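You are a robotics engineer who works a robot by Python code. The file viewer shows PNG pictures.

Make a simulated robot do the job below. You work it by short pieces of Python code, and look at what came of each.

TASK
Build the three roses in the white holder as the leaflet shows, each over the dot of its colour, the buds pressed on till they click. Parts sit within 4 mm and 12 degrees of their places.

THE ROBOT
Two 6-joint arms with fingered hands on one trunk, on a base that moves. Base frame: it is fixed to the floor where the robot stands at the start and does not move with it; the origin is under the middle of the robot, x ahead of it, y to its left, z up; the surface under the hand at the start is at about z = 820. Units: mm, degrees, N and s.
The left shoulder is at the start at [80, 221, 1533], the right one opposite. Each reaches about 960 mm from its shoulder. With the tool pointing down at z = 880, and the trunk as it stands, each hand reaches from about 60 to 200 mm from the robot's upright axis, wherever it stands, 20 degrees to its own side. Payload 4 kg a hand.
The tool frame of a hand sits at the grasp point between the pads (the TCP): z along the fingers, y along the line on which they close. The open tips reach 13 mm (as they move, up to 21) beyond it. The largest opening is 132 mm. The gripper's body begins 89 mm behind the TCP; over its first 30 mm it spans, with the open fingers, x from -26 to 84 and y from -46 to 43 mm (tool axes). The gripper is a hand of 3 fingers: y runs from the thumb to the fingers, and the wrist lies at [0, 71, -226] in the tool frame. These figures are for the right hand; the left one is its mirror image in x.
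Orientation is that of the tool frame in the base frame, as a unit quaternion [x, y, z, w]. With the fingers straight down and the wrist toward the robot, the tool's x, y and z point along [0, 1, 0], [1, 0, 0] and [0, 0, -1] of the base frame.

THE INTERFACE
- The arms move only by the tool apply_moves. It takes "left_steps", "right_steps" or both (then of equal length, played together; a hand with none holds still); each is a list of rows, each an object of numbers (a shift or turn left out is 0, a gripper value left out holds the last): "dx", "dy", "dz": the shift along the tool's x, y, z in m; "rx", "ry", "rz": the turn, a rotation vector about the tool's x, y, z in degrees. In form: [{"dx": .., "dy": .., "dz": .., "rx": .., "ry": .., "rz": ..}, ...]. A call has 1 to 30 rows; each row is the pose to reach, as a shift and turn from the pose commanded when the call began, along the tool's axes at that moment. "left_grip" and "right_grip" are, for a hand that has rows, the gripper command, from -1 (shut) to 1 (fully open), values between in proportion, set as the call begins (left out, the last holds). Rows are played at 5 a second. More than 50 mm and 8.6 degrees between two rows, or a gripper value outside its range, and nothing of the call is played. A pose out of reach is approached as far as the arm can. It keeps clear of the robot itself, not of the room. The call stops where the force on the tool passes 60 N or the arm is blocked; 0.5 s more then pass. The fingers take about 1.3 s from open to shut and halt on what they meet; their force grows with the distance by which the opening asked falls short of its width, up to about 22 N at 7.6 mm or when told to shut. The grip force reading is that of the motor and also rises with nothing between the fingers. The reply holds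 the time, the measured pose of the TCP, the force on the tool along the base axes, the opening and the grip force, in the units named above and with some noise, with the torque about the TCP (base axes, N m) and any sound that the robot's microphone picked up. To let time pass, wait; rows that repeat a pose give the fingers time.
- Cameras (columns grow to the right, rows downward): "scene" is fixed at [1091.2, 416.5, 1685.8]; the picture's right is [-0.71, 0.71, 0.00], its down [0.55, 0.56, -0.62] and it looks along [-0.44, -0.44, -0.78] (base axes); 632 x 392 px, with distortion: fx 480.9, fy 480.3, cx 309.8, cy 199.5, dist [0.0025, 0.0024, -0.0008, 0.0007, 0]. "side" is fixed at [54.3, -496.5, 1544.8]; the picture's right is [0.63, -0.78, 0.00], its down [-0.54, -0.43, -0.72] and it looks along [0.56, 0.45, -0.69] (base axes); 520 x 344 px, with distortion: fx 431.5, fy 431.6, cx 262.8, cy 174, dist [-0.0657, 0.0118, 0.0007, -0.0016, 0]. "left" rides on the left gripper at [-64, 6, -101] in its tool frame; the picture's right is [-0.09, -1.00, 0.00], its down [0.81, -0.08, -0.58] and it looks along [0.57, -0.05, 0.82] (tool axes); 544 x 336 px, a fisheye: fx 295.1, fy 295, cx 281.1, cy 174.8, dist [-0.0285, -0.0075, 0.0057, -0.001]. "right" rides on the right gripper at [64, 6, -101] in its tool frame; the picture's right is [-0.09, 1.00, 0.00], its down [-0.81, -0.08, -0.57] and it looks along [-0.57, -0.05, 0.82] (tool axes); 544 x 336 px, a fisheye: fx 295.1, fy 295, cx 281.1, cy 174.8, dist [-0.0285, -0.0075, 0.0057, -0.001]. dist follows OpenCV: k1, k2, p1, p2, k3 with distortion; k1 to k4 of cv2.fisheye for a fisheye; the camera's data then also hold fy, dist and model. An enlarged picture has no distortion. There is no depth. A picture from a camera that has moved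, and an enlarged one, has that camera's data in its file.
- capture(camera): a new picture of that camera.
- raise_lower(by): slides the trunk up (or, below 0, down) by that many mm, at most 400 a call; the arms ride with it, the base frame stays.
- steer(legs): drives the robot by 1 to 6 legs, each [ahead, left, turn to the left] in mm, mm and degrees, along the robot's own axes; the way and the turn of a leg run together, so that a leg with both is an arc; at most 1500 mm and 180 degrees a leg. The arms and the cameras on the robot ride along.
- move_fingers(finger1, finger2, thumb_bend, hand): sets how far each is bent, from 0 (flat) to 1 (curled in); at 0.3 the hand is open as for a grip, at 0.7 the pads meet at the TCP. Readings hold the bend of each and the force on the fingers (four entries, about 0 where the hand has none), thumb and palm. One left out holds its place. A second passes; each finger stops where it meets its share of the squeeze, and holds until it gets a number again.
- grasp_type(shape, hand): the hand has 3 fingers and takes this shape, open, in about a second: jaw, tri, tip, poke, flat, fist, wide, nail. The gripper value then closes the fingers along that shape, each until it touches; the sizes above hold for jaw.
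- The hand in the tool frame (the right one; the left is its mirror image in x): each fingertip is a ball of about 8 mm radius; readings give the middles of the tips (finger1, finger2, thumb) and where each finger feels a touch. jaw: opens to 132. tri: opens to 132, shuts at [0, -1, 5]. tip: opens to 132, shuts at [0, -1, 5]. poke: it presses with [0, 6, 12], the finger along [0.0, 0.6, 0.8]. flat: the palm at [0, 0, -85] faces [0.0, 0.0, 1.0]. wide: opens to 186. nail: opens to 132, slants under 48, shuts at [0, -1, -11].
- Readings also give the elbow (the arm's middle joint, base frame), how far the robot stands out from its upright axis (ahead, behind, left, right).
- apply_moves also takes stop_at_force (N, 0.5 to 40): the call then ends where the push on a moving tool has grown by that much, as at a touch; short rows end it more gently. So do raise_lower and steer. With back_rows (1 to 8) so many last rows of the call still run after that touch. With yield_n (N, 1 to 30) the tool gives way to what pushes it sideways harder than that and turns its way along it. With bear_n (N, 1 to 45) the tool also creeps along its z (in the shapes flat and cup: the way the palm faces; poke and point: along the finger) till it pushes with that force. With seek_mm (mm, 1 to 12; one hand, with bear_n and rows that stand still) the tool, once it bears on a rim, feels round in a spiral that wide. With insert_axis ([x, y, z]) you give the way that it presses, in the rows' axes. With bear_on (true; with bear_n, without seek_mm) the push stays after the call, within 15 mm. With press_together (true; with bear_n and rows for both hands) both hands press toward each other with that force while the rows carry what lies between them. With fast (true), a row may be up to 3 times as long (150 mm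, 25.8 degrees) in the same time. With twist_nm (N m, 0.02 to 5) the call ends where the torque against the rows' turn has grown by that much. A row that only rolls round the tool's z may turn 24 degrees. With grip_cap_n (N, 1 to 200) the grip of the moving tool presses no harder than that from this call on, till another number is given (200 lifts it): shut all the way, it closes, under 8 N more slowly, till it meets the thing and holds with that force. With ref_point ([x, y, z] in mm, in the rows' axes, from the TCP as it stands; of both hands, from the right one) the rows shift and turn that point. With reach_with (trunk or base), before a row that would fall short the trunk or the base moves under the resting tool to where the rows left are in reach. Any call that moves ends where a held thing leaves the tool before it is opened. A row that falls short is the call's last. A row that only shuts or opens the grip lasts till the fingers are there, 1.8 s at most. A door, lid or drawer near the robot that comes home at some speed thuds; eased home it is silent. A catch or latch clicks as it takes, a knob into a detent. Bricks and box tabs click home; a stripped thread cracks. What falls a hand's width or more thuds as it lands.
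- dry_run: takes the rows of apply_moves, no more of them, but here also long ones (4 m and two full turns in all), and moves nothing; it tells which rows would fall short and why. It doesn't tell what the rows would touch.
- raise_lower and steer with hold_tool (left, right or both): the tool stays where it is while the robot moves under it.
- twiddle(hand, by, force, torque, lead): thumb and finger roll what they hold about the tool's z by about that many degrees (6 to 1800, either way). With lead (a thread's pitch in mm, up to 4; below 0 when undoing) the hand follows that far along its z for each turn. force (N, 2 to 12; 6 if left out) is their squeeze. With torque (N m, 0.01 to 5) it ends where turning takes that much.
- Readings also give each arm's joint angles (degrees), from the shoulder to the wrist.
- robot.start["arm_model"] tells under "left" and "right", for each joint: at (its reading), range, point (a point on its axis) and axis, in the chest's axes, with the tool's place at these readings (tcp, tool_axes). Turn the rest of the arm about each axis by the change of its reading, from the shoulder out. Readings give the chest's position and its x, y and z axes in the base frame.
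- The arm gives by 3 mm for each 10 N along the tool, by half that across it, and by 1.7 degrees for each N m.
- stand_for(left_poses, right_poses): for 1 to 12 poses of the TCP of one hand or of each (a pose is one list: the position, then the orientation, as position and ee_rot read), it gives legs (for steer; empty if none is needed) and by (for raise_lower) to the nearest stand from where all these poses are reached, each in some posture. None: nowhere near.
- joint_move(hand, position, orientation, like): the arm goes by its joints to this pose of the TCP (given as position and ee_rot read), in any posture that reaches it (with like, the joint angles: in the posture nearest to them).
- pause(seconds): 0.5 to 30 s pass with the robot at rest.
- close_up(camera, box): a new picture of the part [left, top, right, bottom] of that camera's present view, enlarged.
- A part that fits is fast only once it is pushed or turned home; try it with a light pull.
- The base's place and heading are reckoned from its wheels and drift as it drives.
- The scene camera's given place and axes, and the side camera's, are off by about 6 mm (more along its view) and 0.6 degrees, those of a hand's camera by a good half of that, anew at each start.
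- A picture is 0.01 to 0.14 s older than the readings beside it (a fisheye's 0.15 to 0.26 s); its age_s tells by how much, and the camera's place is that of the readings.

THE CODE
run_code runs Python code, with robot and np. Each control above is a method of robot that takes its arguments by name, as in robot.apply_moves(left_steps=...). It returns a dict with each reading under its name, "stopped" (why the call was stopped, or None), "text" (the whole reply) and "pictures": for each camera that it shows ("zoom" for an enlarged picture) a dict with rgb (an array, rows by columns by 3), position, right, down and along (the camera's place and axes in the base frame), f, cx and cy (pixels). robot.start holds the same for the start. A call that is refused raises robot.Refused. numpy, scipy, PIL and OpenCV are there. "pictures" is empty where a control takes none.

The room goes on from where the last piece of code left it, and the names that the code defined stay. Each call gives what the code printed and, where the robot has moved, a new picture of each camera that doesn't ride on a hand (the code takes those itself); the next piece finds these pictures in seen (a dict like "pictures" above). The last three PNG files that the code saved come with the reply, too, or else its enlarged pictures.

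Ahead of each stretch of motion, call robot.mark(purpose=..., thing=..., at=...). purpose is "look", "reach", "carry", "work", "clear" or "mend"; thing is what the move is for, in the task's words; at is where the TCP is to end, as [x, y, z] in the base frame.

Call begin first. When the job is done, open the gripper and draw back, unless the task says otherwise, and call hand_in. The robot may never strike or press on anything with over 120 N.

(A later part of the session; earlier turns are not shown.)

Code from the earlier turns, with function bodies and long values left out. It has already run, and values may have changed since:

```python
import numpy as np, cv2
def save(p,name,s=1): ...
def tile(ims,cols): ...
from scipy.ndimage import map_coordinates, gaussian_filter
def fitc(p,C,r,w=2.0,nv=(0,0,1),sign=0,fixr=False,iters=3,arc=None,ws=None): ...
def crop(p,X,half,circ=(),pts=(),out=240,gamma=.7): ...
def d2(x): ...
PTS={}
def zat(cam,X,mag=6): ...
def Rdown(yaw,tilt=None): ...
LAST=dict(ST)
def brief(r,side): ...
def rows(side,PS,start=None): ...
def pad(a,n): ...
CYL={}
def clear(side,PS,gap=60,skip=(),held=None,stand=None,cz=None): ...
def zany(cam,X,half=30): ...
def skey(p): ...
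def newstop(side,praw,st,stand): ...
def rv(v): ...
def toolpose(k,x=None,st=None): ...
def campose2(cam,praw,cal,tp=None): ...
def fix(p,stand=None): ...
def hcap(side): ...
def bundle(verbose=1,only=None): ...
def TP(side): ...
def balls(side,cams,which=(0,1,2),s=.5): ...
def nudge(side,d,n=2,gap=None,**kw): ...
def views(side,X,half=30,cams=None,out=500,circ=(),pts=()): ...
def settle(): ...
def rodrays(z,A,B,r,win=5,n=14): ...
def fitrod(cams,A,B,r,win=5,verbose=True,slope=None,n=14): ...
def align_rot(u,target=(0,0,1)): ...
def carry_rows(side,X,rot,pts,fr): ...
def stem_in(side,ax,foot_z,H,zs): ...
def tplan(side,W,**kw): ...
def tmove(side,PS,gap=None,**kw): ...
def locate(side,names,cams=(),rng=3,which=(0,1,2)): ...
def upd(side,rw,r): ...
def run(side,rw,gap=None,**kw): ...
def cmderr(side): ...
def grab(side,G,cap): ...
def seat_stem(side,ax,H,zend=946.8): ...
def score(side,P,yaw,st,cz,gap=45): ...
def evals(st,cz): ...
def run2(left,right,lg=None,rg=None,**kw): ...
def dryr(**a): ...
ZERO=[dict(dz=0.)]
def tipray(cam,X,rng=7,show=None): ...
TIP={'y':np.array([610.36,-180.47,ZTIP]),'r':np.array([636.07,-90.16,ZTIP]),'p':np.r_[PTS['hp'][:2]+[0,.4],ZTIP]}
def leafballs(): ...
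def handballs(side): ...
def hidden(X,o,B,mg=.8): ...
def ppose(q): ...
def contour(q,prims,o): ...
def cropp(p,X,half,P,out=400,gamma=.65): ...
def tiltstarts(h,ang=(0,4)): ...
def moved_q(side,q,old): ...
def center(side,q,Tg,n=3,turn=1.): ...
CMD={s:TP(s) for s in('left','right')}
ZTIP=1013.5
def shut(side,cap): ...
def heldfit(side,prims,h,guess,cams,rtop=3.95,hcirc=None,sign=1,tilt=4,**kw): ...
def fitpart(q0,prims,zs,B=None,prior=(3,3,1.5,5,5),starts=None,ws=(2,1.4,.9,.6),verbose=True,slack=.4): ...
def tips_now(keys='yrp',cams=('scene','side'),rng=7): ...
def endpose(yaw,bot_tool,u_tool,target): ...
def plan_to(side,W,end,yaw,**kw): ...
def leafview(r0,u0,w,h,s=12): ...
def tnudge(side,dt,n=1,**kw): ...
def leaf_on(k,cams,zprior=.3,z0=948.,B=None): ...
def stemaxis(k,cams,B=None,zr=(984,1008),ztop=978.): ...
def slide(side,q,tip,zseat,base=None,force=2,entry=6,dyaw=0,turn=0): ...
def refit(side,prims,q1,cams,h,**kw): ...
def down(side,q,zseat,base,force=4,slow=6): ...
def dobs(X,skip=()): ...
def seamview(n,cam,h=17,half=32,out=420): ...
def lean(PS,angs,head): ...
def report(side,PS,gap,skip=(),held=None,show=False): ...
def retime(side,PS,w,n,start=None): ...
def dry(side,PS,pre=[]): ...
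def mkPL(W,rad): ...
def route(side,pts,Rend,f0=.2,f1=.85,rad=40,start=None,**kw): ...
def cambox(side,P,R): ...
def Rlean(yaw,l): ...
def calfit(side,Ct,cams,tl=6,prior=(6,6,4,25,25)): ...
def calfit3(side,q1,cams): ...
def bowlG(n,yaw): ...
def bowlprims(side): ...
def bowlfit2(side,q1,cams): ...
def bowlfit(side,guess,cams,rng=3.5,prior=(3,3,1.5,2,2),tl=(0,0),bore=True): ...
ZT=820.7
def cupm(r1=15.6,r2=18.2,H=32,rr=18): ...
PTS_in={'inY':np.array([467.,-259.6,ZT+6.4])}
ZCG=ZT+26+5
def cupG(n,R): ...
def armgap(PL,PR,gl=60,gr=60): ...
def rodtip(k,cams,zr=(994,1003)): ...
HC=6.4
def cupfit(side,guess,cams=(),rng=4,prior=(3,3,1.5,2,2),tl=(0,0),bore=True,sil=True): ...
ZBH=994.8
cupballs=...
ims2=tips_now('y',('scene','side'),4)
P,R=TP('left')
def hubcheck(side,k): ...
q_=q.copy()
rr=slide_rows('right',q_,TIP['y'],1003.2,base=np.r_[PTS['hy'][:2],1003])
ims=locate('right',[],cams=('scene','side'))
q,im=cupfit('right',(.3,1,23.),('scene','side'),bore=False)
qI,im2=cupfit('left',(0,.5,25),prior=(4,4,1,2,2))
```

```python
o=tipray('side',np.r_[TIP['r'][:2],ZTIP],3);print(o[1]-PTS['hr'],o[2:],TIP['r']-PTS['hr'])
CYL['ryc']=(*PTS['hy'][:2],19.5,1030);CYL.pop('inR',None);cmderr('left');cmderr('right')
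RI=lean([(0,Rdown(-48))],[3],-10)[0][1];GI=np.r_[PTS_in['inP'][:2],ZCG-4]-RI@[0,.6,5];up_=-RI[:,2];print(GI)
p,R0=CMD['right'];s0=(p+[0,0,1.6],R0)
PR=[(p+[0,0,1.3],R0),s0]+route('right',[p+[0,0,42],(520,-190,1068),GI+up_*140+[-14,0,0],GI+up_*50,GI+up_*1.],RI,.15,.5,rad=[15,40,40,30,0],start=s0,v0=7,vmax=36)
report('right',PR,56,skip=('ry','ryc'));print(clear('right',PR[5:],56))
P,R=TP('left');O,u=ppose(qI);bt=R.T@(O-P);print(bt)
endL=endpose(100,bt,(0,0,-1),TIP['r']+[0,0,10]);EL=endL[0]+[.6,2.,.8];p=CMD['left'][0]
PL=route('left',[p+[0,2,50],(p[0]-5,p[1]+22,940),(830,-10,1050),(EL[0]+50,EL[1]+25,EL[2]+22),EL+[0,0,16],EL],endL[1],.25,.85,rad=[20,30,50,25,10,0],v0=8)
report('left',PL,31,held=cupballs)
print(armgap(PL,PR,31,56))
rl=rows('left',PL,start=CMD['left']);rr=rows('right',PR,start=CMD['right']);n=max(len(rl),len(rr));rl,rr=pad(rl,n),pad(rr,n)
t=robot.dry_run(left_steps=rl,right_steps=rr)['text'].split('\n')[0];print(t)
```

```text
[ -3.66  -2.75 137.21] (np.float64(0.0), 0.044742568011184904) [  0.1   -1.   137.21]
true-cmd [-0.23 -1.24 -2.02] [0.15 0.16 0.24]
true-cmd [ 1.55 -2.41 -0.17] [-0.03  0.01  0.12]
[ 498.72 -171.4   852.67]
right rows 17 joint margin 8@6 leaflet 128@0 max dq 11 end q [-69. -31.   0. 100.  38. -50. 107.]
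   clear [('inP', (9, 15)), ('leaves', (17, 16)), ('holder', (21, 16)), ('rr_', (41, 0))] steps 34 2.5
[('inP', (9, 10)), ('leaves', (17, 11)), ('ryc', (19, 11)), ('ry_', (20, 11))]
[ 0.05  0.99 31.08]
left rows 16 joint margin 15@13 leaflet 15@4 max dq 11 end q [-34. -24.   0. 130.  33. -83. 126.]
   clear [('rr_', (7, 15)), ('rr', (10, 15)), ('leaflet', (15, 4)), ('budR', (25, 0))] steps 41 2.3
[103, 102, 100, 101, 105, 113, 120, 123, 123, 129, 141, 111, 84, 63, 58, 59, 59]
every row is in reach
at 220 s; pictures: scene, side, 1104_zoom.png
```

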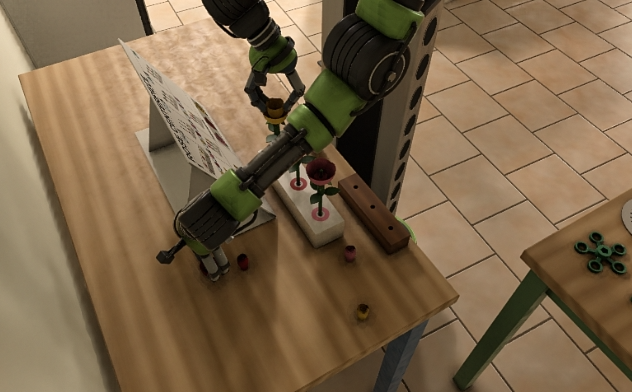

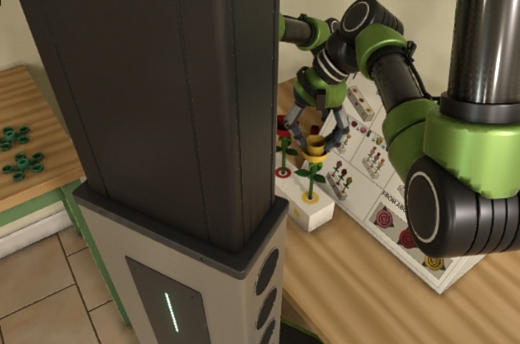

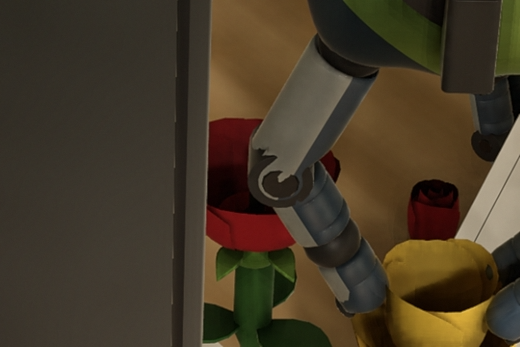

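```python
endL=endpose(100,bt,(0,0,-1),TIP['r']+[0,0,15]);EL=endL[0]+[.3,1.8,.8]
PL=route('left',[p+[0,4,45],(p[0]-5,p[1]+32,940),(830,-5,1050),(EL[0]+50,EL[1]+25,EL[2]+18),EL+[0,0,14],EL],endL[1],.25,.85,rad=[20,30,50,25,10,0],v0=8)
report('left',PL,31,held=cupballs)
rl=rows('left',PL,start=CMD['left']);rr=rows('right',PR,start=CMD['right']);n=max(len(rl),len(rr));rl,rr=pad(rl,n),pad(rr,n)
t=robot.dry_run(left_steps=rl,right_steps=rr)['text'].split('\n')[0];print(t)
_loc=locate
def locate(side,names,cams=(),**kw):
    try: return _loc(side,names,cams,**kw)
    except ValueError: print('  no landmarks; pose from readings',TP(side)[0]);return []
if 'every row' in t:
    robot.mark(purpose='carry',thing='red inner petals to the red stem (left hand); right hand lets go and reaches for the pink inner petals',at=[float(v) for v in EL])
    r=run2(rl,rr,None,56);settle()
    if not r['stopped']:
        ims=locate('left',['hy','hr','hp'],cams=('scene',))
        ims2=tips_now('r',('scene','side'),4)
        q,im=cupfit('left',(0,1,24.7),('scene','side'));print('bottom-tip',q[:3]-TIP['r'])
        d,im3=hubcheck('left','r')
        hcap('right');P,R=TP('right');qI,im2=cupfit('right',R.T@(PTS_in['inP']-P),prior=(4,4,.6,.3,.3))
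        save(tile(im+im2+[im3],3),'b.png');save(tile(views('left',TIP['r']+[0,0,10],50,('left','scene','side'),out=470,pts=[TIP['r']])+views('left',TIP['y'],40,('scene',),out=470),4),'a.png')
```

```text
left rows 16 joint margin 14@13 leaflet 22@4 max dq 11 end q [-35. -24.   0. 131.  33. -84. 127.]
   clear [('rr_', (12, 15)), ('rr', (15, 15)), ('leaflet', (22, 4)), ('budR', (25, 0))] steps 41 2.3
every row is in reach
left t 223.6 stop: None | p [ 634.   -90.6 1060.6] yaw 100.0 tilt 0.34 F [0.2, 0.3, 1.5] gap 31.1 grip 5.7 ff [2.9, 3.0, 0.0, 0.0, 5.3, 0.1] q [-35.0, -24.8, 0.0, 131.0, 32.6, -82.8, 126.6] cz 1583.0
   > left_touch: [[-8.4, 18.0, 4.3], [8.8, 18.2, 4.2], [-1.1, -16.9, 3.2]]
   > left joints allow a turn about the tool's z of: [40.0, -30.0]
   > right joints allow a turn about the tool's z of: [20.0, -310.0]
right t 223.6 stop: None | p [ 497.4 -173.1  851.9] yaw -47.6 tilt 3.18 F [0.3, -0.2, 0.3] gap 55.2 grip 0.1 ff [0.0, 0.1, 0.0, 0.1, 0.1, 0.0] q [-70.3, -30.6, 0.0, 99.1, 37.7, -48.1, 107.7] cz 1583.0
   > left_touch: [[-8.4, 18.0, 4.3], [8.8, 18.2, 4.2], [-1.1, -16.9, 3.2]]
   > left joints allow a turn about the tool's z of: [40.0, -30.0]
   > right joints allow a turn about the tool's z of: [20.0, -310.0]
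   hy [-1.66 -0.7 ] r 18.93 e 0.03 
   hr [-1.41 -0.56] r 18.88 e 0.04 
   hp [-1.28 -0.56] r 18.93 e 0.03 
scene 0 off [-0.1   0.1   0.15] e 0.06
scene 1 off [-0.26 -0.47 -0.07] e 0.19
scene 2 off [-0.61  0.05  0.56] e 0.15
true [ 636.61  -90.27 1060.98] yaw 99.96 tilt 0.18 x [ 0.08 -0.18  0.05  0.79  0.28 -0.04]
r [('scene', array([ 0.1 , -1.02]), np.float64(0.86), 0.09), ('side', array([ 0.62, -0.32]), np.float64(0.96), 0.12)]
  hub r 10.57 e 0.18
part [ 639.14  -90.1  1028.63   -0.39    0.5 ] hand-cam slack [-0.   -0.18  0.1 ] score 37 {'left': (56, 0.31), 'scene': (10, 0.26), 'side': (14, 0.11)}
  hub top in tool [-2.54 -0.26 25.95] axis in tool [ 0.01  0.01 -1.  ]
bottom-tip [ 2.66  0.19 15.13]
  bowl hub seen by hand - tip [-0.83  0.46] r 13.11 e 0.03
  hub r 10.52 e 0.02
part [ 497.06 -171.81  820.75   -0.01   -0.01] hand-cam slack [-0.   -0.    0.02] score 62 {'right': (56, 0.03)}
  hub top in tool [-1.55 -2.21 24.72] axis in tool [ 0.03  0.04 -1.  ]
at 224 s; pictures: scene, side, b.png, a.png
```

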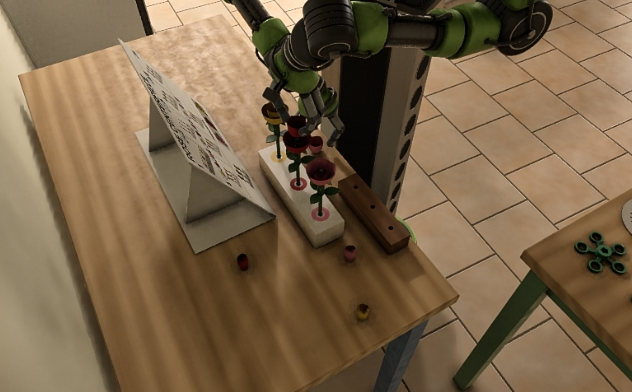

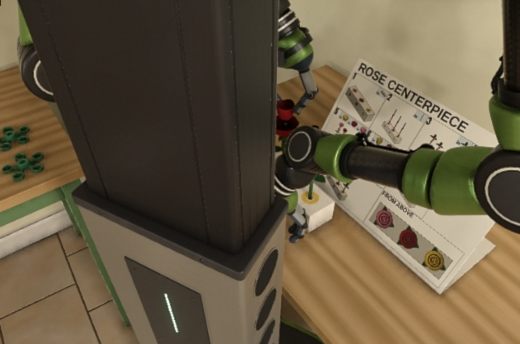

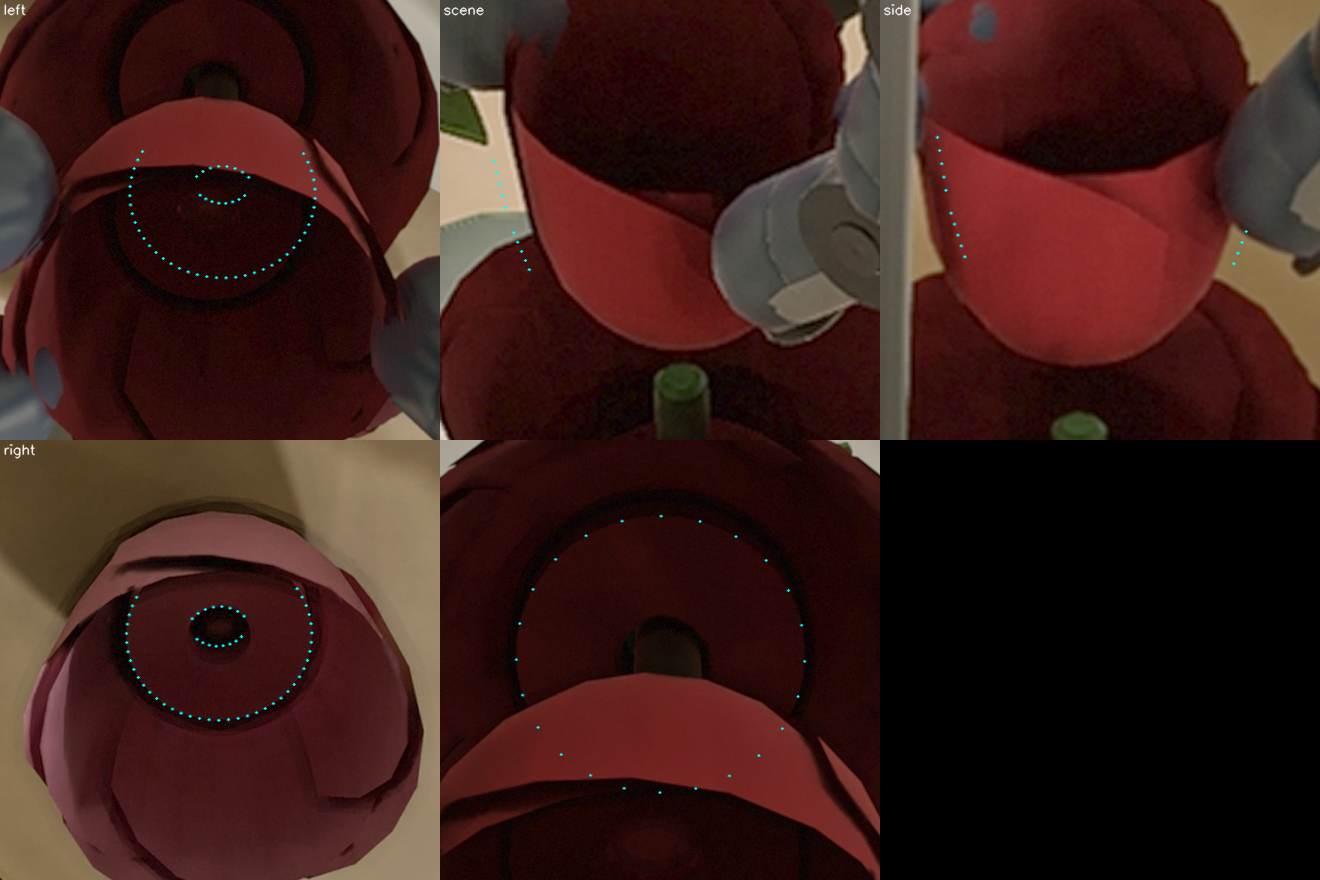

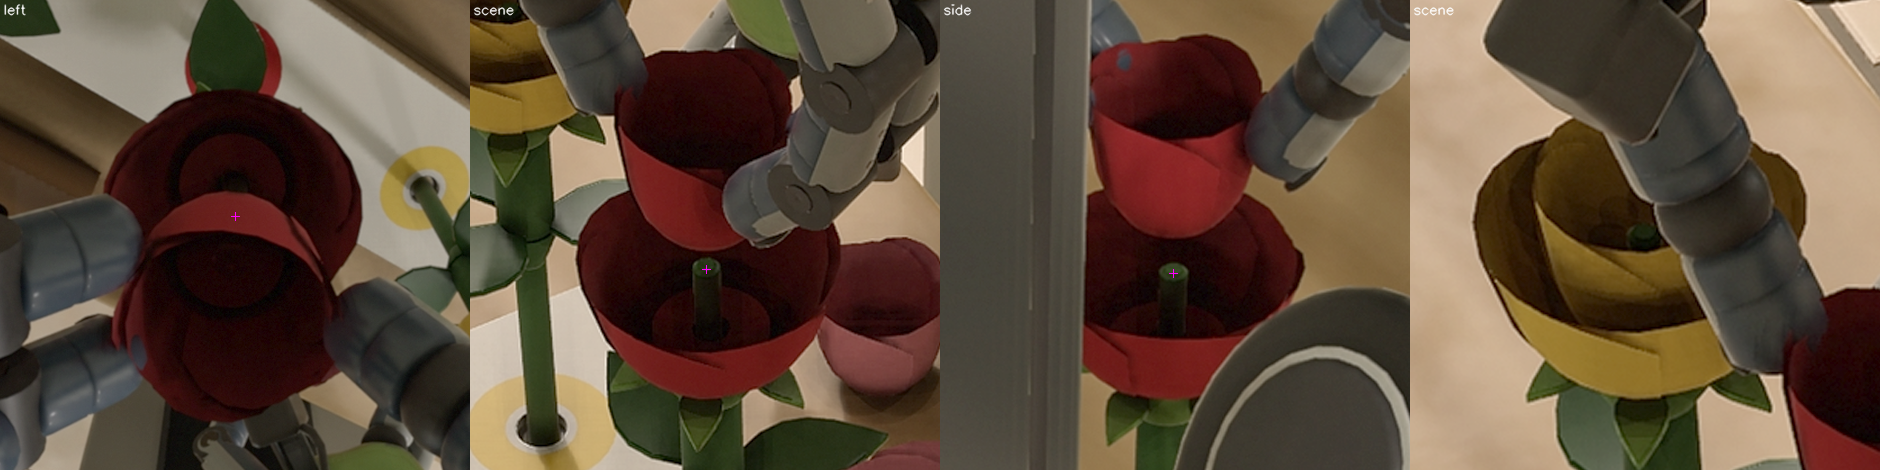

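```python
def cupfit2(side,guess,tl=(0,0)):
    P,R=TP(side);top=P+R@np.array(guess,float);z=zany(side,top,22);an=np.degrees(np.arctan2(*(top-z['position'])[1::-1]))
    z2=dict(z);z2['rgb']=gaussian_filter(z['rgb'].astype(float),(2,2,0))
    C,r2,e2=fitc(z2,top,10.53,1.2,sign=-1,arc=(an-105,an+105),fixr=True,ws=[1.2,.8,.6]);C3,r3,e3=fitc(z2,C,10.53,.6,sign=-1,arc=(an-105,an+105),ws=[.6,.5]);print('  hub in tool',R.T@(C-P),'r %.2f e %.2f'%(r3,e2))
    return np.r_[C-[0,0,HC]-np.r_[np.radians(tl)*HC,0],tl],crop(z,C,20,circ=[(C,10.53)],out=440,gamma=.5)
q,im=cupfit2('left',(.11,1.05,24.68));print('bottom-tip',q[:3]-TIP['r'])
save(tile([im]+views('left',q[:3]+[0,0,12],26,('scene','side'),out=440,circ=[(q[:3]+[0,0,9],15),(q[:3]+[0,0,32],18.3)]),3),'b.png')
```

```text
hub in tool [-0.21  0.96 24.68] r 10.50 e 0.03
bottom-tip [ 0.11  1.04 16.4 ]
at 224 s; pictures: b.png
```

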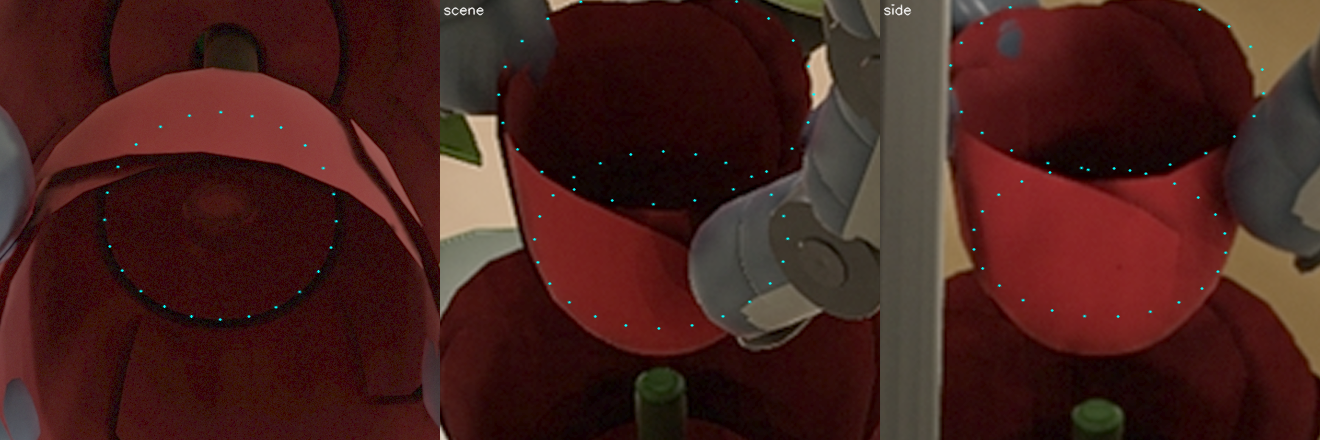

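```python
q_=q.copy();q_[:2]=TIP['r'][:2]+[.25,1.]
rl=slide_rows('left',q_,TIP['r'],1002.4,base=np.r_[PTS['hr'][:2]+[0,-.3],1003])
robot.mark(purpose='carry',thing='red inner petals onto the red stem (right hand closes on the pink inner petals)',at=[636.3,-91.,1033.5])
r=run2(rl,[dict(dx=-.0008,dy=-.0018)],None,0,stop_at_force=3,grip_cap_n=6);settle()
ims=locate('left',['hy','hr','hp'])
q,im=cupfit2('left',(-.2,1,24.5));print('bottom-hole',q[:3]-np.r_[PTS['hr'][:2],ZBH])
hcap('right');qI,im2=cupfit('right',(-.5,0,24.7),prior=(4,4,1,2,2))
save(tile([im]+im2+views('left',TIP['r']+[0,0,5],50,('scene','side'),out=440),4),'b.png')
```

```text
left t 227.4 stop: None | p [ 636.2  -91.9 1032.4] yaw 100.0 tilt 0.34 F [0.3, 0.2, 0.8] gap 31.1 grip 5.9 ff [2.7, 2.9, 0.1, 0.1, 5.2, 0.1] q [-35.3, -25.2, 0.0, 126.5, 32.9, -78.3, 124.1] cz 1583.0
   > left_touch: [[-8.5, 17.8, 4.2], [9.3, 18.0, 4.2], [-0.7, -17.1, 2.3]]
   > right_touch: [[9.7, 19.1, 4.3], [-9.5, 19.3, 4.2], [0.3, -16.0, 3.9]]
   > left joints allow a turn about the tool's z of: [50.0, -30.0]
   > right joints allow a turn about the tool's z of: [20.0, -240.0]
right t 227.4 stop: None | p [ 495.2 -172.2  852.7] yaw -47.6 tilt 3.18 F [0.3, -0.2, 0.6] gap 32.7 grip 6.2 ff [3.1, 2.7, 0.1, 0.0, 5.8, 0.0] q [-70.9, -30.6, 0.0, 99.0, 37.5, -47.8, 108.3] cz 1583.0
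   > left_touch: [[-8.5, 17.8, 4.2], [9.3, 18.0, 4.2], [-0.7, -17.1, 2.3]]
   > right_touch: [[9.7, 19.1, 4.3], [-9.5, 19.3, 4.2], [0.3, -16.0, 3.9]]
   > left joints allow a turn about the tool's z of: [50.0, -30.0]
   > right joints allow a turn about the tool's z of: [20.0, -240.0]
   hy [-1.44 -1.08] r 18.96 e 0.02 
   hr [-1.15 -0.86] r 18.94 e 0.02 
   hp [-0.89 -0.52] r 18.95 e 0.02 
true [ 637.17  -92.06 1031.86] yaw 99.96 tilt 0.26 x [ 0.06 -0.07  0.05  0.77  0.55 -0.65]
  hub in tool [-0.29  0.96 24.5 ] r 10.52 e 0.02
bottom-hole [ 1.07 -1.39  6.16]
  hub r 10.54 e 0.03
part [ 497.93 -172.64  821.34    0.19   -0.41] hand-cam slack [0.   0.   0.08] score 67 {'right': (56, 0.02)}
  hub top in tool [-0.69  1.09 24.16] axis in tool [ 0.03  0.05 -1.  ]
at 228 s; pictures: scene, side, b.png
```

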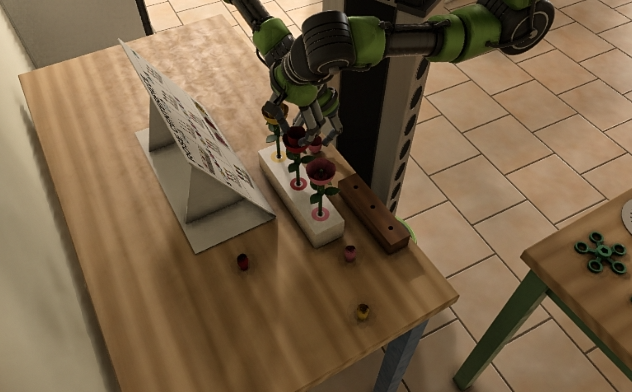

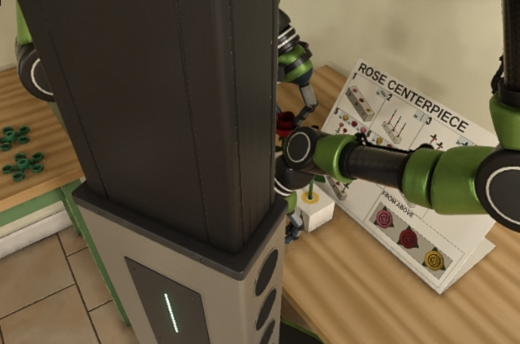

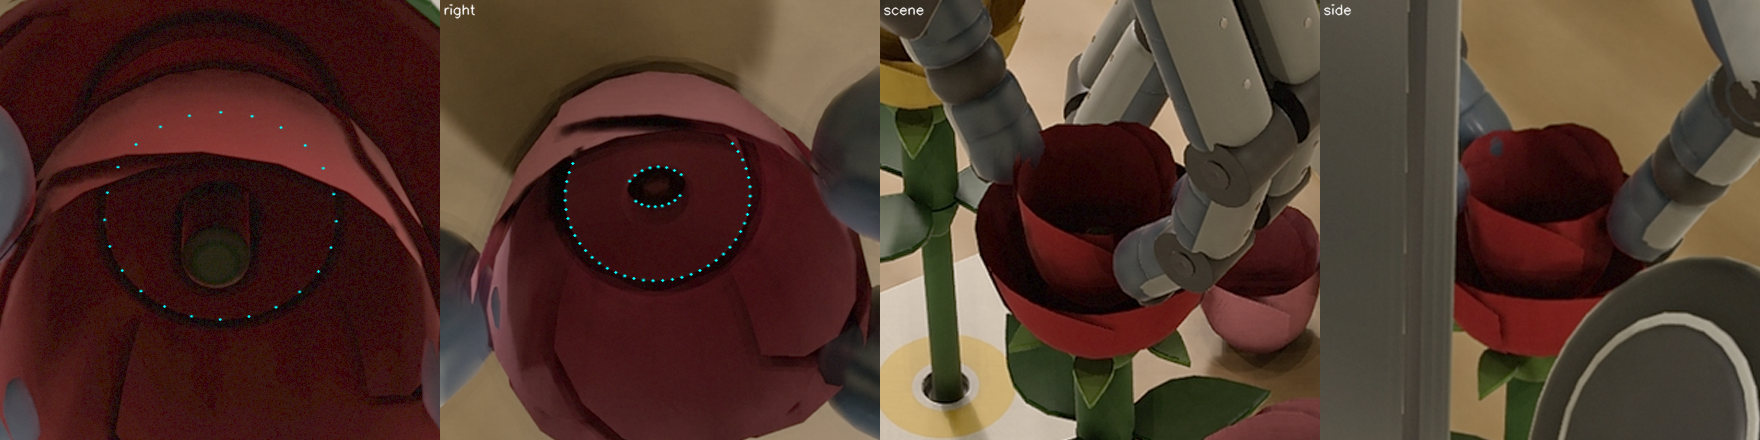

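```python
ims=[]
def budview(z,B,half=26,out=520,hs=((0,7.7),(10,7.9),(24,11.3),(36,10.3))):
    return crop(z,B+[0,0,20],half,circ=[(B+[0,0,h],r) for h,r in hs],out=out,gamma=.6)
BUD={}
for n in('budP','budY','budR'):
    g=np.array([CYL[n][0],CYL[n][1],ZT]);z=zat('scene',g+[0,0,20]);v=z['position']-g;an=np.degrees(np.arctan2(v[1],v[0]))
    C,r_,e=fitc(z,g+[0,0,.5],7.7,2.5,arc=(an-80,an+80));print(n,C,r_,e);BUD[n]=np.r_[C[:2],ZT];ims.append(budview(z,BUD[n]))
z=zat('side',BUD['budR']+[0,0,20]);ims.append(budview(z,BUD['budR']))
for n in BUD:
    z=zany('left',BUD[n]+[0,0,20],30)
    if z is not None: ims.append(budview(z,BUD[n]))
save(tile(ims,3),'b.png')
```

```text
budP [670.4   97.03 821.2 ] 7.94889934405103 0.12102499140878217
budY [751.99 201.45 821.2 ] 8.763889995564911 0.15588435029726916
budR [840.89 -41.57 821.2 ] 7.9885870841457765 0.05326685861098781
at 228 s; pictures: b.png
```

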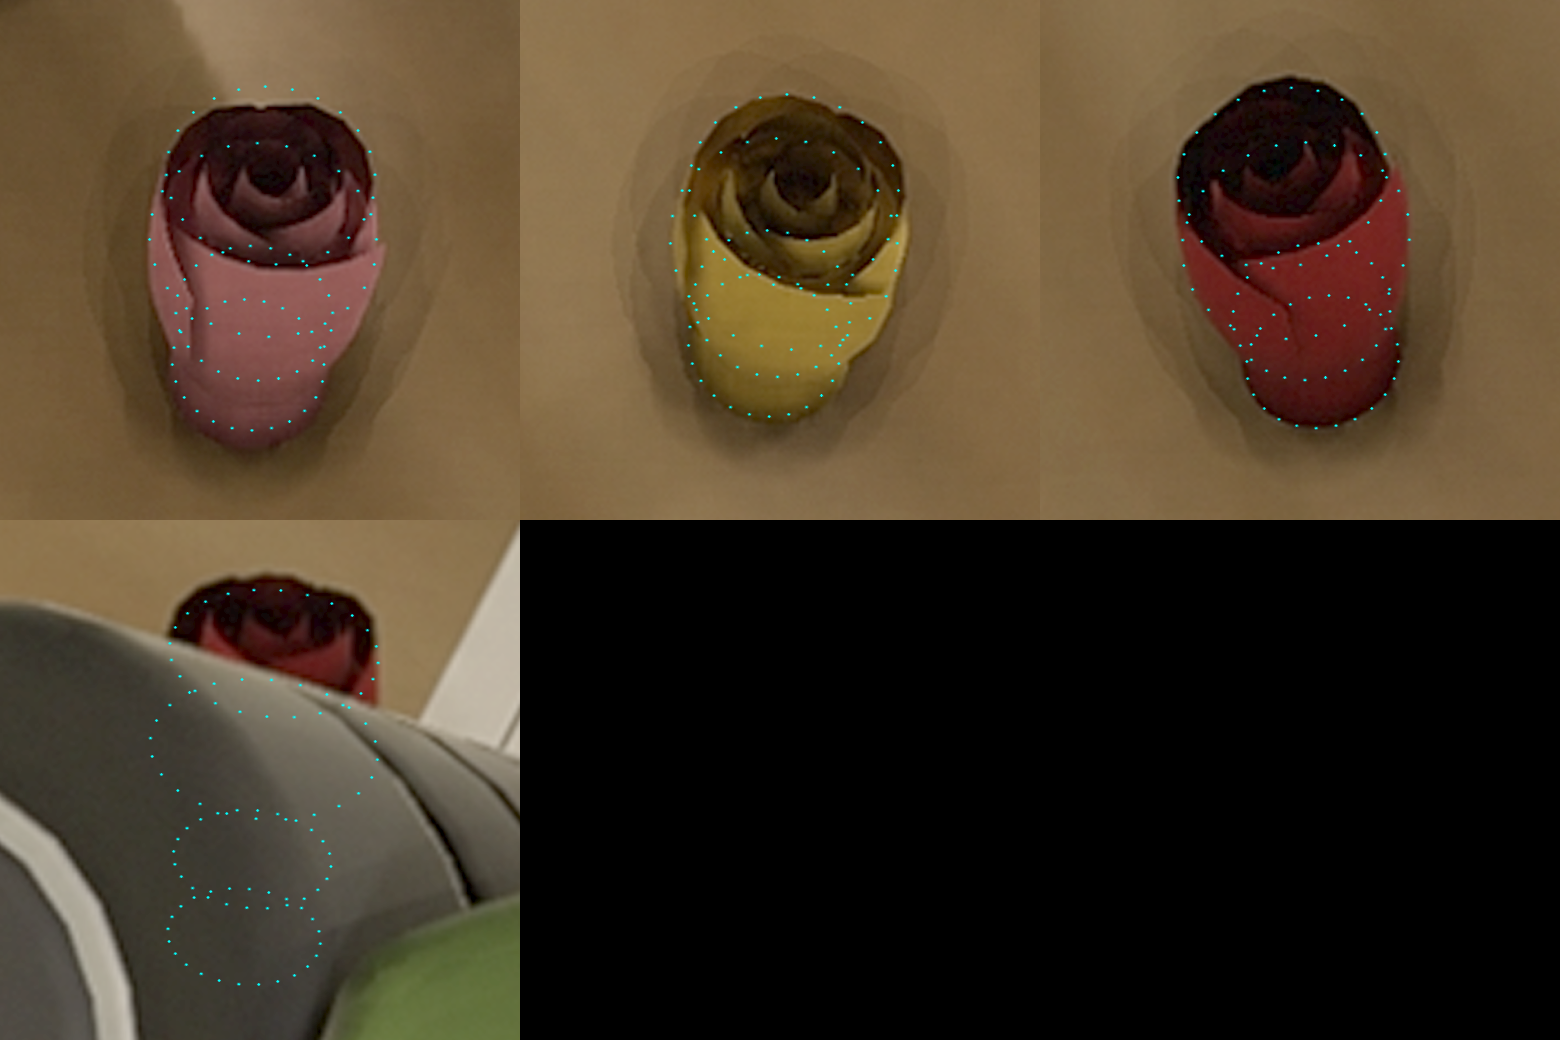

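```python
BUD['budP']=np.array([671.6,98.3,ZT]);BUD['budY']=np.array([752.2,202.1,ZT])
for n in BUD: CYL[n]=(BUD[n][0],BUD[n][1],12,859)
CYL['rrc']=(*PTS['hr'][:2],19.5,1030);CYL.pop('inP',None);cmderr('left');cmderr('right')
o=tipray('scene',np.r_[TIP['p'][:2],ZTIP],3);print(o[1]-PTS['hp'],o[2:]);TIP['p']=o[1]
ZBG=ZT+31.5+5
def budG(n,R): return np.r_[BUD[n][:2],ZBG]-R@[0,-.8,0]
GB=budG('budY',Rdown(102));p,R0=CMD['left'];s0=(p+[-.6,.8,.6],R0)
PL=[(p+[-.5,.6,.3],R0),s0]+route('left',[p+[0,0,40],(690,40,1068),(GB[0],GB[1]-15,970),GB+[0,0,60],GB+[.3,1.5,1.]],Rdown(102),.15,.7,rad=[15,60,50,25,0],start=s0,v0=7)
report('left',PL,48,skip=('rr','rrc'))
P,R=TP('right');O,u=ppose(qI);bt=R.T@(O-P);ut=R.T@u;print(bt,ut);p=CMD['right'][0]
for yaw in(-50,-62,-75):
    endR=endpose(yaw,bt,ut,TIP['p']+[0,0,15]);ER=endR[0]+[-1.2,1.5,.3]
    PR=route('right',[p+up_*50,p+up_*140+[-10,0,0],(510,-150,1070),(590,-50,1085),(ER[0]-18,ER[1]-14,ER[2]+18),ER+[0,0,12],ER],endR[1],.35,.9,rad=[20,40,40,40,15,8,0],v0=8,vmax=38)
    report('right',PR,33,held=cupballs);w=2
    print(armgap(PL,[CMD['right']]*w+PR,48,33))
    rl=rows('left',PL,start=CMD['left']);rr=ZERO*w+rows('right',PR,start=CMD['right']);n=max(len(rl),len(rr));rl,rr=pad(rl,n),pad(rr,n)
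    t=robot.dry_run(left_steps=rl,right_steps=rr)['text'].split('\n')[0];print(yaw,t[:250])
```

```text
true-cmd [ 0.96 -1.6  -1.02] [ 0.12  0.23 -0.04]
true-cmd [-0.48 -0.58 -1.73] [-0.08 -0.21  0.34]
[ -0.14  -1.06 137.24] (np.float64(0.9934900046406616), 0.0663353580695156)
left rows 19 joint margin 8@11 leaflet 143@0 max dq 9 end q [ 22.   3.   0.  72.  37. -92.  64.]
   clear [('budY', (9, 17)), ('rp_', (25, 0)), ('ry_', (31, 0)), ('ryc', (33, 0))] steps 41 0.4
[-0.89  0.76 30.55] [ 0.03  0.05 -1.  ]
right rows 17 joint margin 11@8 leaflet 148@0 max dq 8 end q [-49.  -0.   0. 111.  34. -93. 117.]
   clear [('rp_', (11, 16)), ('rp', (14, 16)), ('leaves', (20, 0)), ('ryc', (24, 0))] steps 36 0.4
[56, 56, 56, 57, 61, 86, 110, 131, 124, 104, 87, 71, 59, 54, 54, 53, 54, 53, 53]
-50 every row is in reach
right rows 17 joint margin 11@8 leaflet 148@0 max dq 7 end q [-50.  -2.   0. 112.  30. -87. 127.]
   clear [('rp_', (11, 16)), ('rp', (14, 16)), ('leaves', (21, 0)), ('ryc', (24, 0))] steps 36 2.6
[56, 56, 56, 57, 61, 86, 110, 131, 124, 104, 86, 71, 59, 55, 53, 55, 56, 56, 55]
-62 every row is in reach
right rows 17 joint margin 11@8 leaflet 148@0 max dq 6 end q [-52.  -3.   0. 114.  23. -81. 140.]
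   clear [('rp_', (11, 16)), ('rp', (14, 16)), ('leaves', (21, 0)), ('ryc', (24, 0))] steps 36 5.0
[56, 56, 56, 57, 61, 86, 110, 131, 124, 104, 86, 71, 61, 55, 56, 59, 62, 62, 61]
-75 every row is in reach
at 228 s; pictures: scene, side, 1149_zoom.png
```

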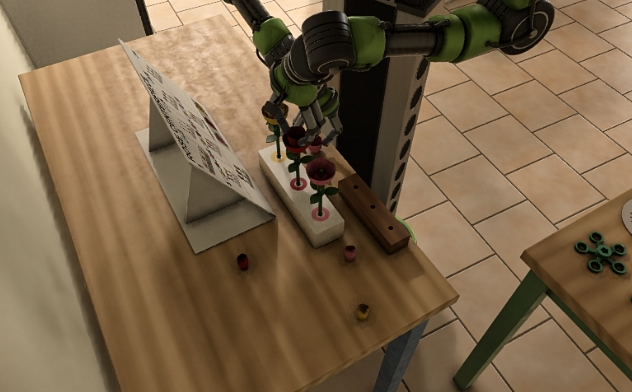

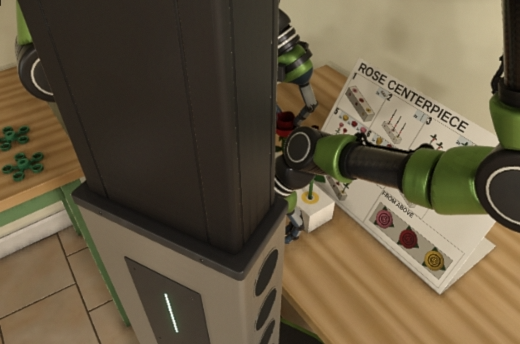

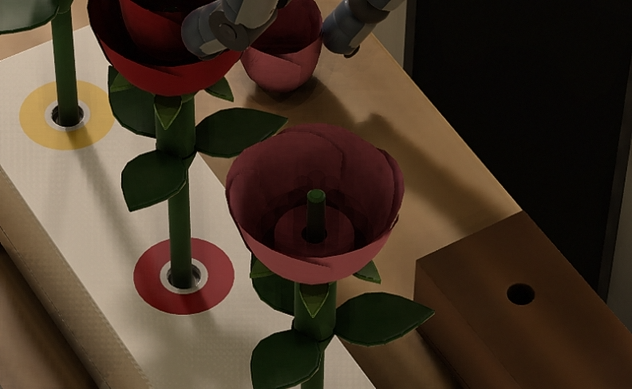

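```python
endR=endpose(-62,bt,ut,TIP['p']+[0,0,13]);ER=endR[0]+[-1.2,1.5,.3]
PR=route('right',[p+up_*50,p+up_*140+[-10,0,0],(510,-150,1070),(590,-50,1085),(ER[0]-18,ER[1]-14,ER[2]+20),ER+[0,0,12],ER],endR[1],.35,.9,rad=[20,40,40,40,15,8,0],v0=8,vmax=38)
report('right',PR,33,held=cupballs);w=2
rl=rows('left',PL,start=CMD['left']);rr=ZERO*w+rows('right',PR,start=CMD['right']);n=max(len(rl),len(rr));rl,rr=pad(rl,n),pad(rr,n)
t=robot.dry_run(left_steps=rl,right_steps=rr)['text'].split('\n')[0];print(t[:250])
if 'every row' in t:
    robot.mark(purpose='carry',thing='pink inner petals to the pink stem (right hand); left hand lets go and reaches for the yellow bud',at=[float(v) for v in ER])
    r=run2(rl,rr,48,None);settle()
    if not r['stopped']:
        ims=locate('right',['hy','hr','hp'],cams=('scene',))
        ims2=tips_now('p',('scene',),3)
        q,im=cupfit2('right',(-.69,1.09,24.16));print('bottom-tip',q[:3]-TIP['p'])
        d,im3=hubcheck('right','p')
        hcap('left');z=zany('left',BUD['budY']+[0,0,20],34)
        save(tile([im,im3]+views('right',TIP['p']+[0,0,15],40,('scene',),out=440,pts=[TIP['p']],circ=[(q[:3]+[0,0,9],15),(q[:3]+[0,0,32],18.3)]),3),'b.png');save(tile([budview(z,BUD['budY'],30,640),crop(z,BUD['budY']+[0,0,20],30,out=640)],2),'a.png')
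```

```text
right rows 17 joint margin 11@8 leaflet 148@0 max dq 7 end q [-50.  -2.   0. 112.  30. -87. 127.]
   clear [('rp_', (9, 16)), ('rp', (12, 16)), ('leaves', (21, 0)), ('ryc', (24, 0))] steps 36 2.6
every row is in reach
left t 233.8 stop: None | p [749.2 203.1 858.6] yaw 101.9 tilt 0.16 F [0.3, 0.1, -0.7] gap 47.1 grip 0.1 ff [0.1, 0.1, 0.1, 0.0, 0.0, 0.1] q [22.4, 1.7, 0.0, 73.2, 36.7, -91.6, 63.8] cz 1581.7
   > right_touch: [[10.0, 18.6, 4.1], [-9.4, 18.3, 4.4], [0.1, -16.9, 3.4]]
   > left joints allow a turn about the tool's z of: [250.0, -90.0]
   > right joints allow a turn about the tool's z of: [40.0, -40.0]
right t 233.8 stop: None | p [ 657.9    3.4 1054.4] yaw -61.4 tilt 3.81 F [-0.1, 0.4, 0.6] gap 32.0 grip 6.4 ff [2.7, 2.3, 0.0, 0.0, 5.1, 0.0] q [-50.9, -2.7, 0.0, 112.2, 29.0, -86.2, 126.9] cz 1581.7
   > right_touch: [[10.0, 18.6, 4.1], [-9.4, 18.3, 4.4], [0.1, -16.9, 3.4]]
   > left joints allow a turn about the tool's z of: [250.0, -90.0]
   > right joints allow a turn about the tool's z of: [40.0, -40.0]
   hy [3.32 2.56] r 19.08 e 0.19 REJECTED
   hr [-0.15  0.59] r 18.25 e 0.20 REJECTED
   hp [-0.89  0.29] r 19.14 e 0.13 REJECTED
scene 0 off [-0.06  1.02 -0.28] e 0.16
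scene 1 off [-0.11  1.11 -0.35] e 0.17
scene 2 off [0.4  2.51 0.03] e 0.13
  resid ball2 scene [ 1.44 -0.05]
true [ 659.52    2.04 1055.36] yaw -61.61 tilt 3.91 x [-0.01 -0.   -0.01  0.5  -1.02  0.17]
p [('scene', array([1.52, 0.72]), np.float64(0.36), 0.18)]
  hub in tool [-0.63  0.82 24.15] r 10.49 e 0.02
bottom-tip [-0.38 -0.68 11.39]
  bowl hub seen by hand - tip [0.17 0.07] r 13.08 e 0.03
at 234 s; pictures: scene, side, b.png, a.png
```

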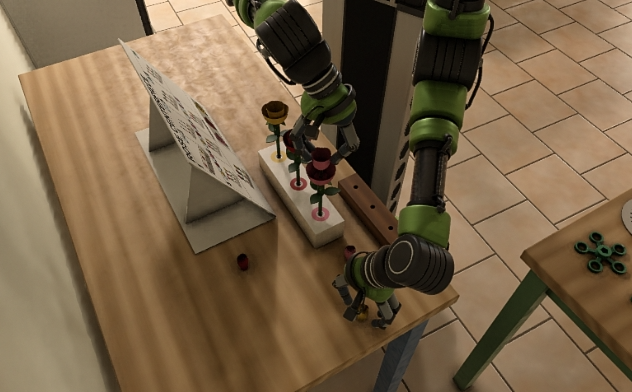

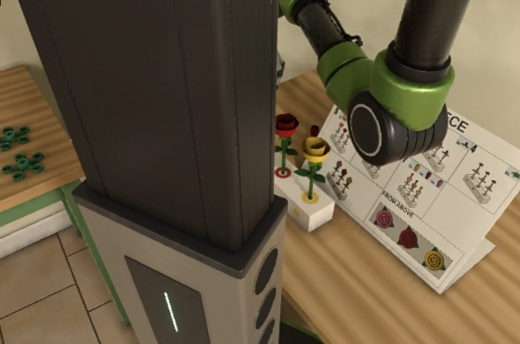

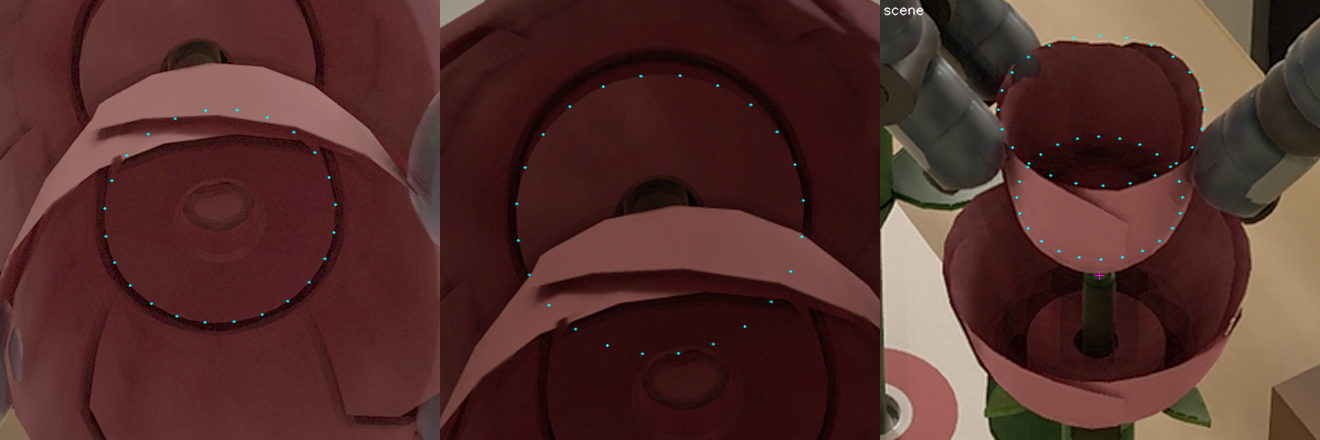

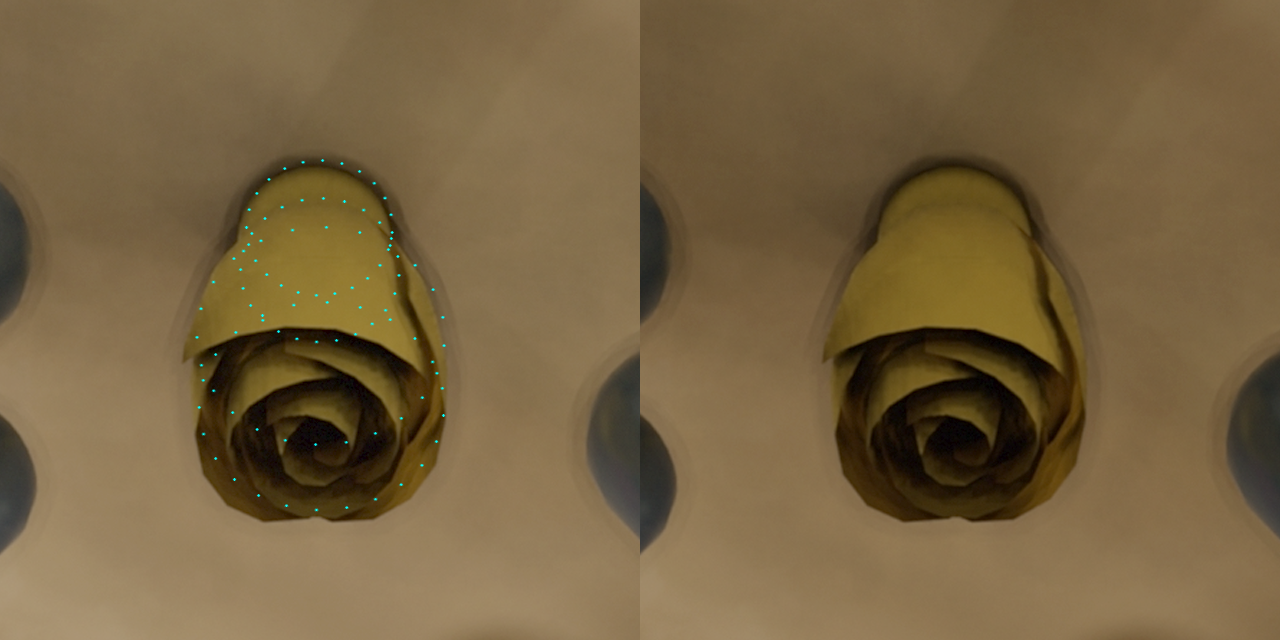

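```python
def budbase(side,g,rng=1.5,r=8.0):
    z=zany(side,g+[0,0,14],30);v=z['position']-g;an=np.degrees(np.arctan2(v[1],v[0]))
    C,r_,e=fitc(z,g,r,rng,arc=(an-72,an+72),fixr=True,ws=[rng,.8,.5]);C2,r2,_=fitc(z,C,r,.5,arc=(an-75,an+75),ws=[.5,.4]);P,R=TP(side);print('  base in tool',R.T@(C-P),'free r %.2f e %.2f'%(r2,e));return C,z
C,z=budbase('left',BUD['budY']+[-.8,.2,.3]);print(C-BUD['budY'],TP('left')[0])
T,rt,e=fitc(z,np.r_[C[:2],ZT+36.5],7.1,1.);print('inner ring',T-C,rt,e)
save(tile([crop(z,C+[0,0,20],26,circ=[(C,8),(T,rt)],out=640)],1),'a.png')
```

```text
base in tool [-0.32 -0.43 37.5 ] free r 7.95 e 0.03
[-1.12  0.17  0.3 ] [750.65 202.53 858.5 ]
inner ring [-0.38 -0.18 36.2 ] 7.32516995283706 0.18108702425221507
at 234 s; pictures: a.png
```

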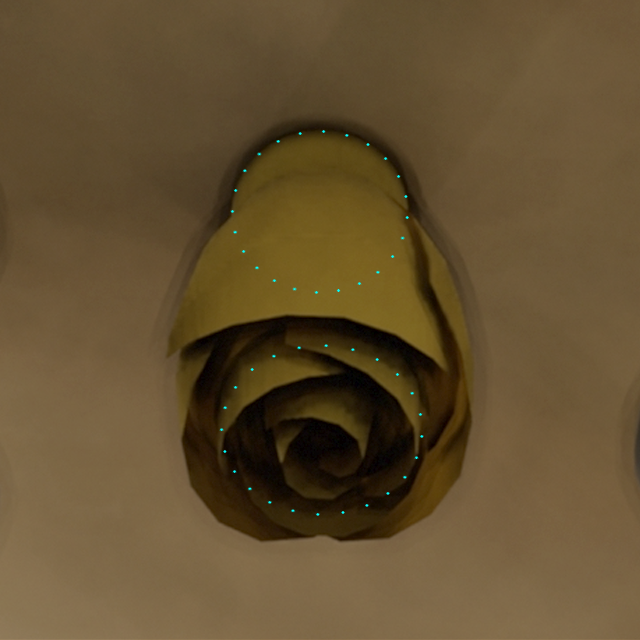

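```python
q_=q.copy();q_[:2]=TIP['p'][:2]+[-.55,-.7]
rr=slide_rows('right',q_,TIP['p'],1004.2,base=np.r_[PTS['hp'][:2]+[0,-.5],1003])
robot.mark(purpose='carry',thing='pink inner petals onto the pink stem (left hand closes on the yellow bud)',at=[660.,3.,1034.6])
r=run2([dict(dz=.0012)],rr,0,None,stop_at_force=3,grip_cap_n=6);settle();brief(LAST|{'stopped':None},'left');print(LAST['left_fingertips'])
ims=locate('right',[],cams=('scene',))
q,im=cupfit2('right',(-.63,.82,24.));print('bottom-hole',q[:3]-np.r_[PTS['hp'][:2],ZBH])
hcap('left');P,R=TP('left');C,z=budbase('left',P+R@[-.3,0,36.3]);T,rt,e=fitc(z,C+[0,0,36.2],7.3,1.5);print('inner ring',T-C,rt,e,'in tool',R.T@(T-P))
save(tile([im,crop(z,C+[0,0,20],30,circ=[(C,8),(T,rt)],out=440)]+views('left',C+[0,0,20],40,('scene',),out=440)+views('left',TIP['p']+[0,0,5],45,('scene',),out=440),4),'b.png')
```

```text
left t 236.5 stop: None | p [751.2 203.6 856.7] yaw 101.9 tilt 0.16 F [-0.4, 0.0, 0.2] gap 11.9 grip 4.3 ff [1.9, 3.4, 0.1, 0.0, 5.4, 0.1] q [22.4, 2.0, 0.0, 72.5, 36.6, -91.3, 63.6] cz 1581.7
   > left_touch: [[-7.3, 11.9, 5.9], [7.7, 11.6, 5.9], [0.6, -5.9, 4.1]]
   > right_touch: [[9.5, 19.6, 4.1], [-10.0, 18.3, 3.7], [-0.2, -17.2, 3.5]]
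   > left joints allow a turn about the tool's z of: [250.0, -90.0]
   > right joints allow a turn about the tool's z of: [40.0, -50.0]
right t 236.5 stop: None | p [ 657.6    4.6 1035.5] yaw -61.4 tilt 3.89 F [0.0, -0.2, -0.3] gap 32.0 grip 6.3 ff [2.8, 2.2, 0.0, 0.0, 5.0, 0.0] q [-51.1, -3.0, 0.0, 109.3, 29.1, -83.2, 125.4] cz 1581.7
   > left_touch: [[-7.3, 11.9, 5.9], [7.7, 11.6, 5.9], [0.6, -5.9, 4.1]]
   > right_touch: [[9.5, 19.6, 4.1], [-10.0, 18.3, 3.7], [-0.2, -17.2, 3.5]]
   > left joints allow a turn about the tool's z of: [250.0, -90.0]
   > right joints allow a turn about the tool's z of: [40.0, -50.0]
left t 237.1 stop: None | p [751.2 203.6 856.7] yaw 101.9 tilt 0.16 F [0.0, 0.0, -1.1] gap 11.9 grip 3.6 ff [2.0, 3.3, 0.0, 0.0, 5.4, 0.1] q [22.4, 2.0, 0.0, 72.5, 36.6, -91.3, 63.6] cz 1581.7
   > left_mean force: [0.07, 0.09, 0.56]
   > left_touch: [[-6.5, 12.7, 5.9], [7.8, 11.8, 5.8], [0.0, -6.1, 4.2]]
   > right_mean force: [0.03, -0.1, -0.19]
   > right_touch: [[9.8, 19.0, 4.4], [-9.9, 17.8, 3.4], [0.4, -15.9, 3.4]]
[[-11.7, 15.9, 4.9], [12.2, 16.7, 6.0], [0.3, -12.6, 4.1]]
scene 0 off [-0.47  1.96 -0.83] e 0.10
scene 1 off [-0.11  1.39 -0.39] e 0.22
scene 2 off [0.54 2.63 0.15] e 0.12
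  resid ball2 scene [ 1.21 -0.42]
true [ 659.29    3.53 1035.62] yaw -61.62 tilt 3.92 x [-0.01 -0.01 -0.02  0.6  -1.46  0.23]
  hub in tool [-0.54  0.82 24.  ] r 10.46 e 0.03
bottom-hole [-0.69 -0.23 10.5 ]
  base in tool [ 1.04 -1.85 36.29] free r 8.06 e 0.06
inner ring [ 0.51  0.6  36.2 ] 6.016595447990266 0.17775310763077212 in tool [ 0.38 -1.28  0.1 ]
at 237 s; pictures: scene, side, b.png
```

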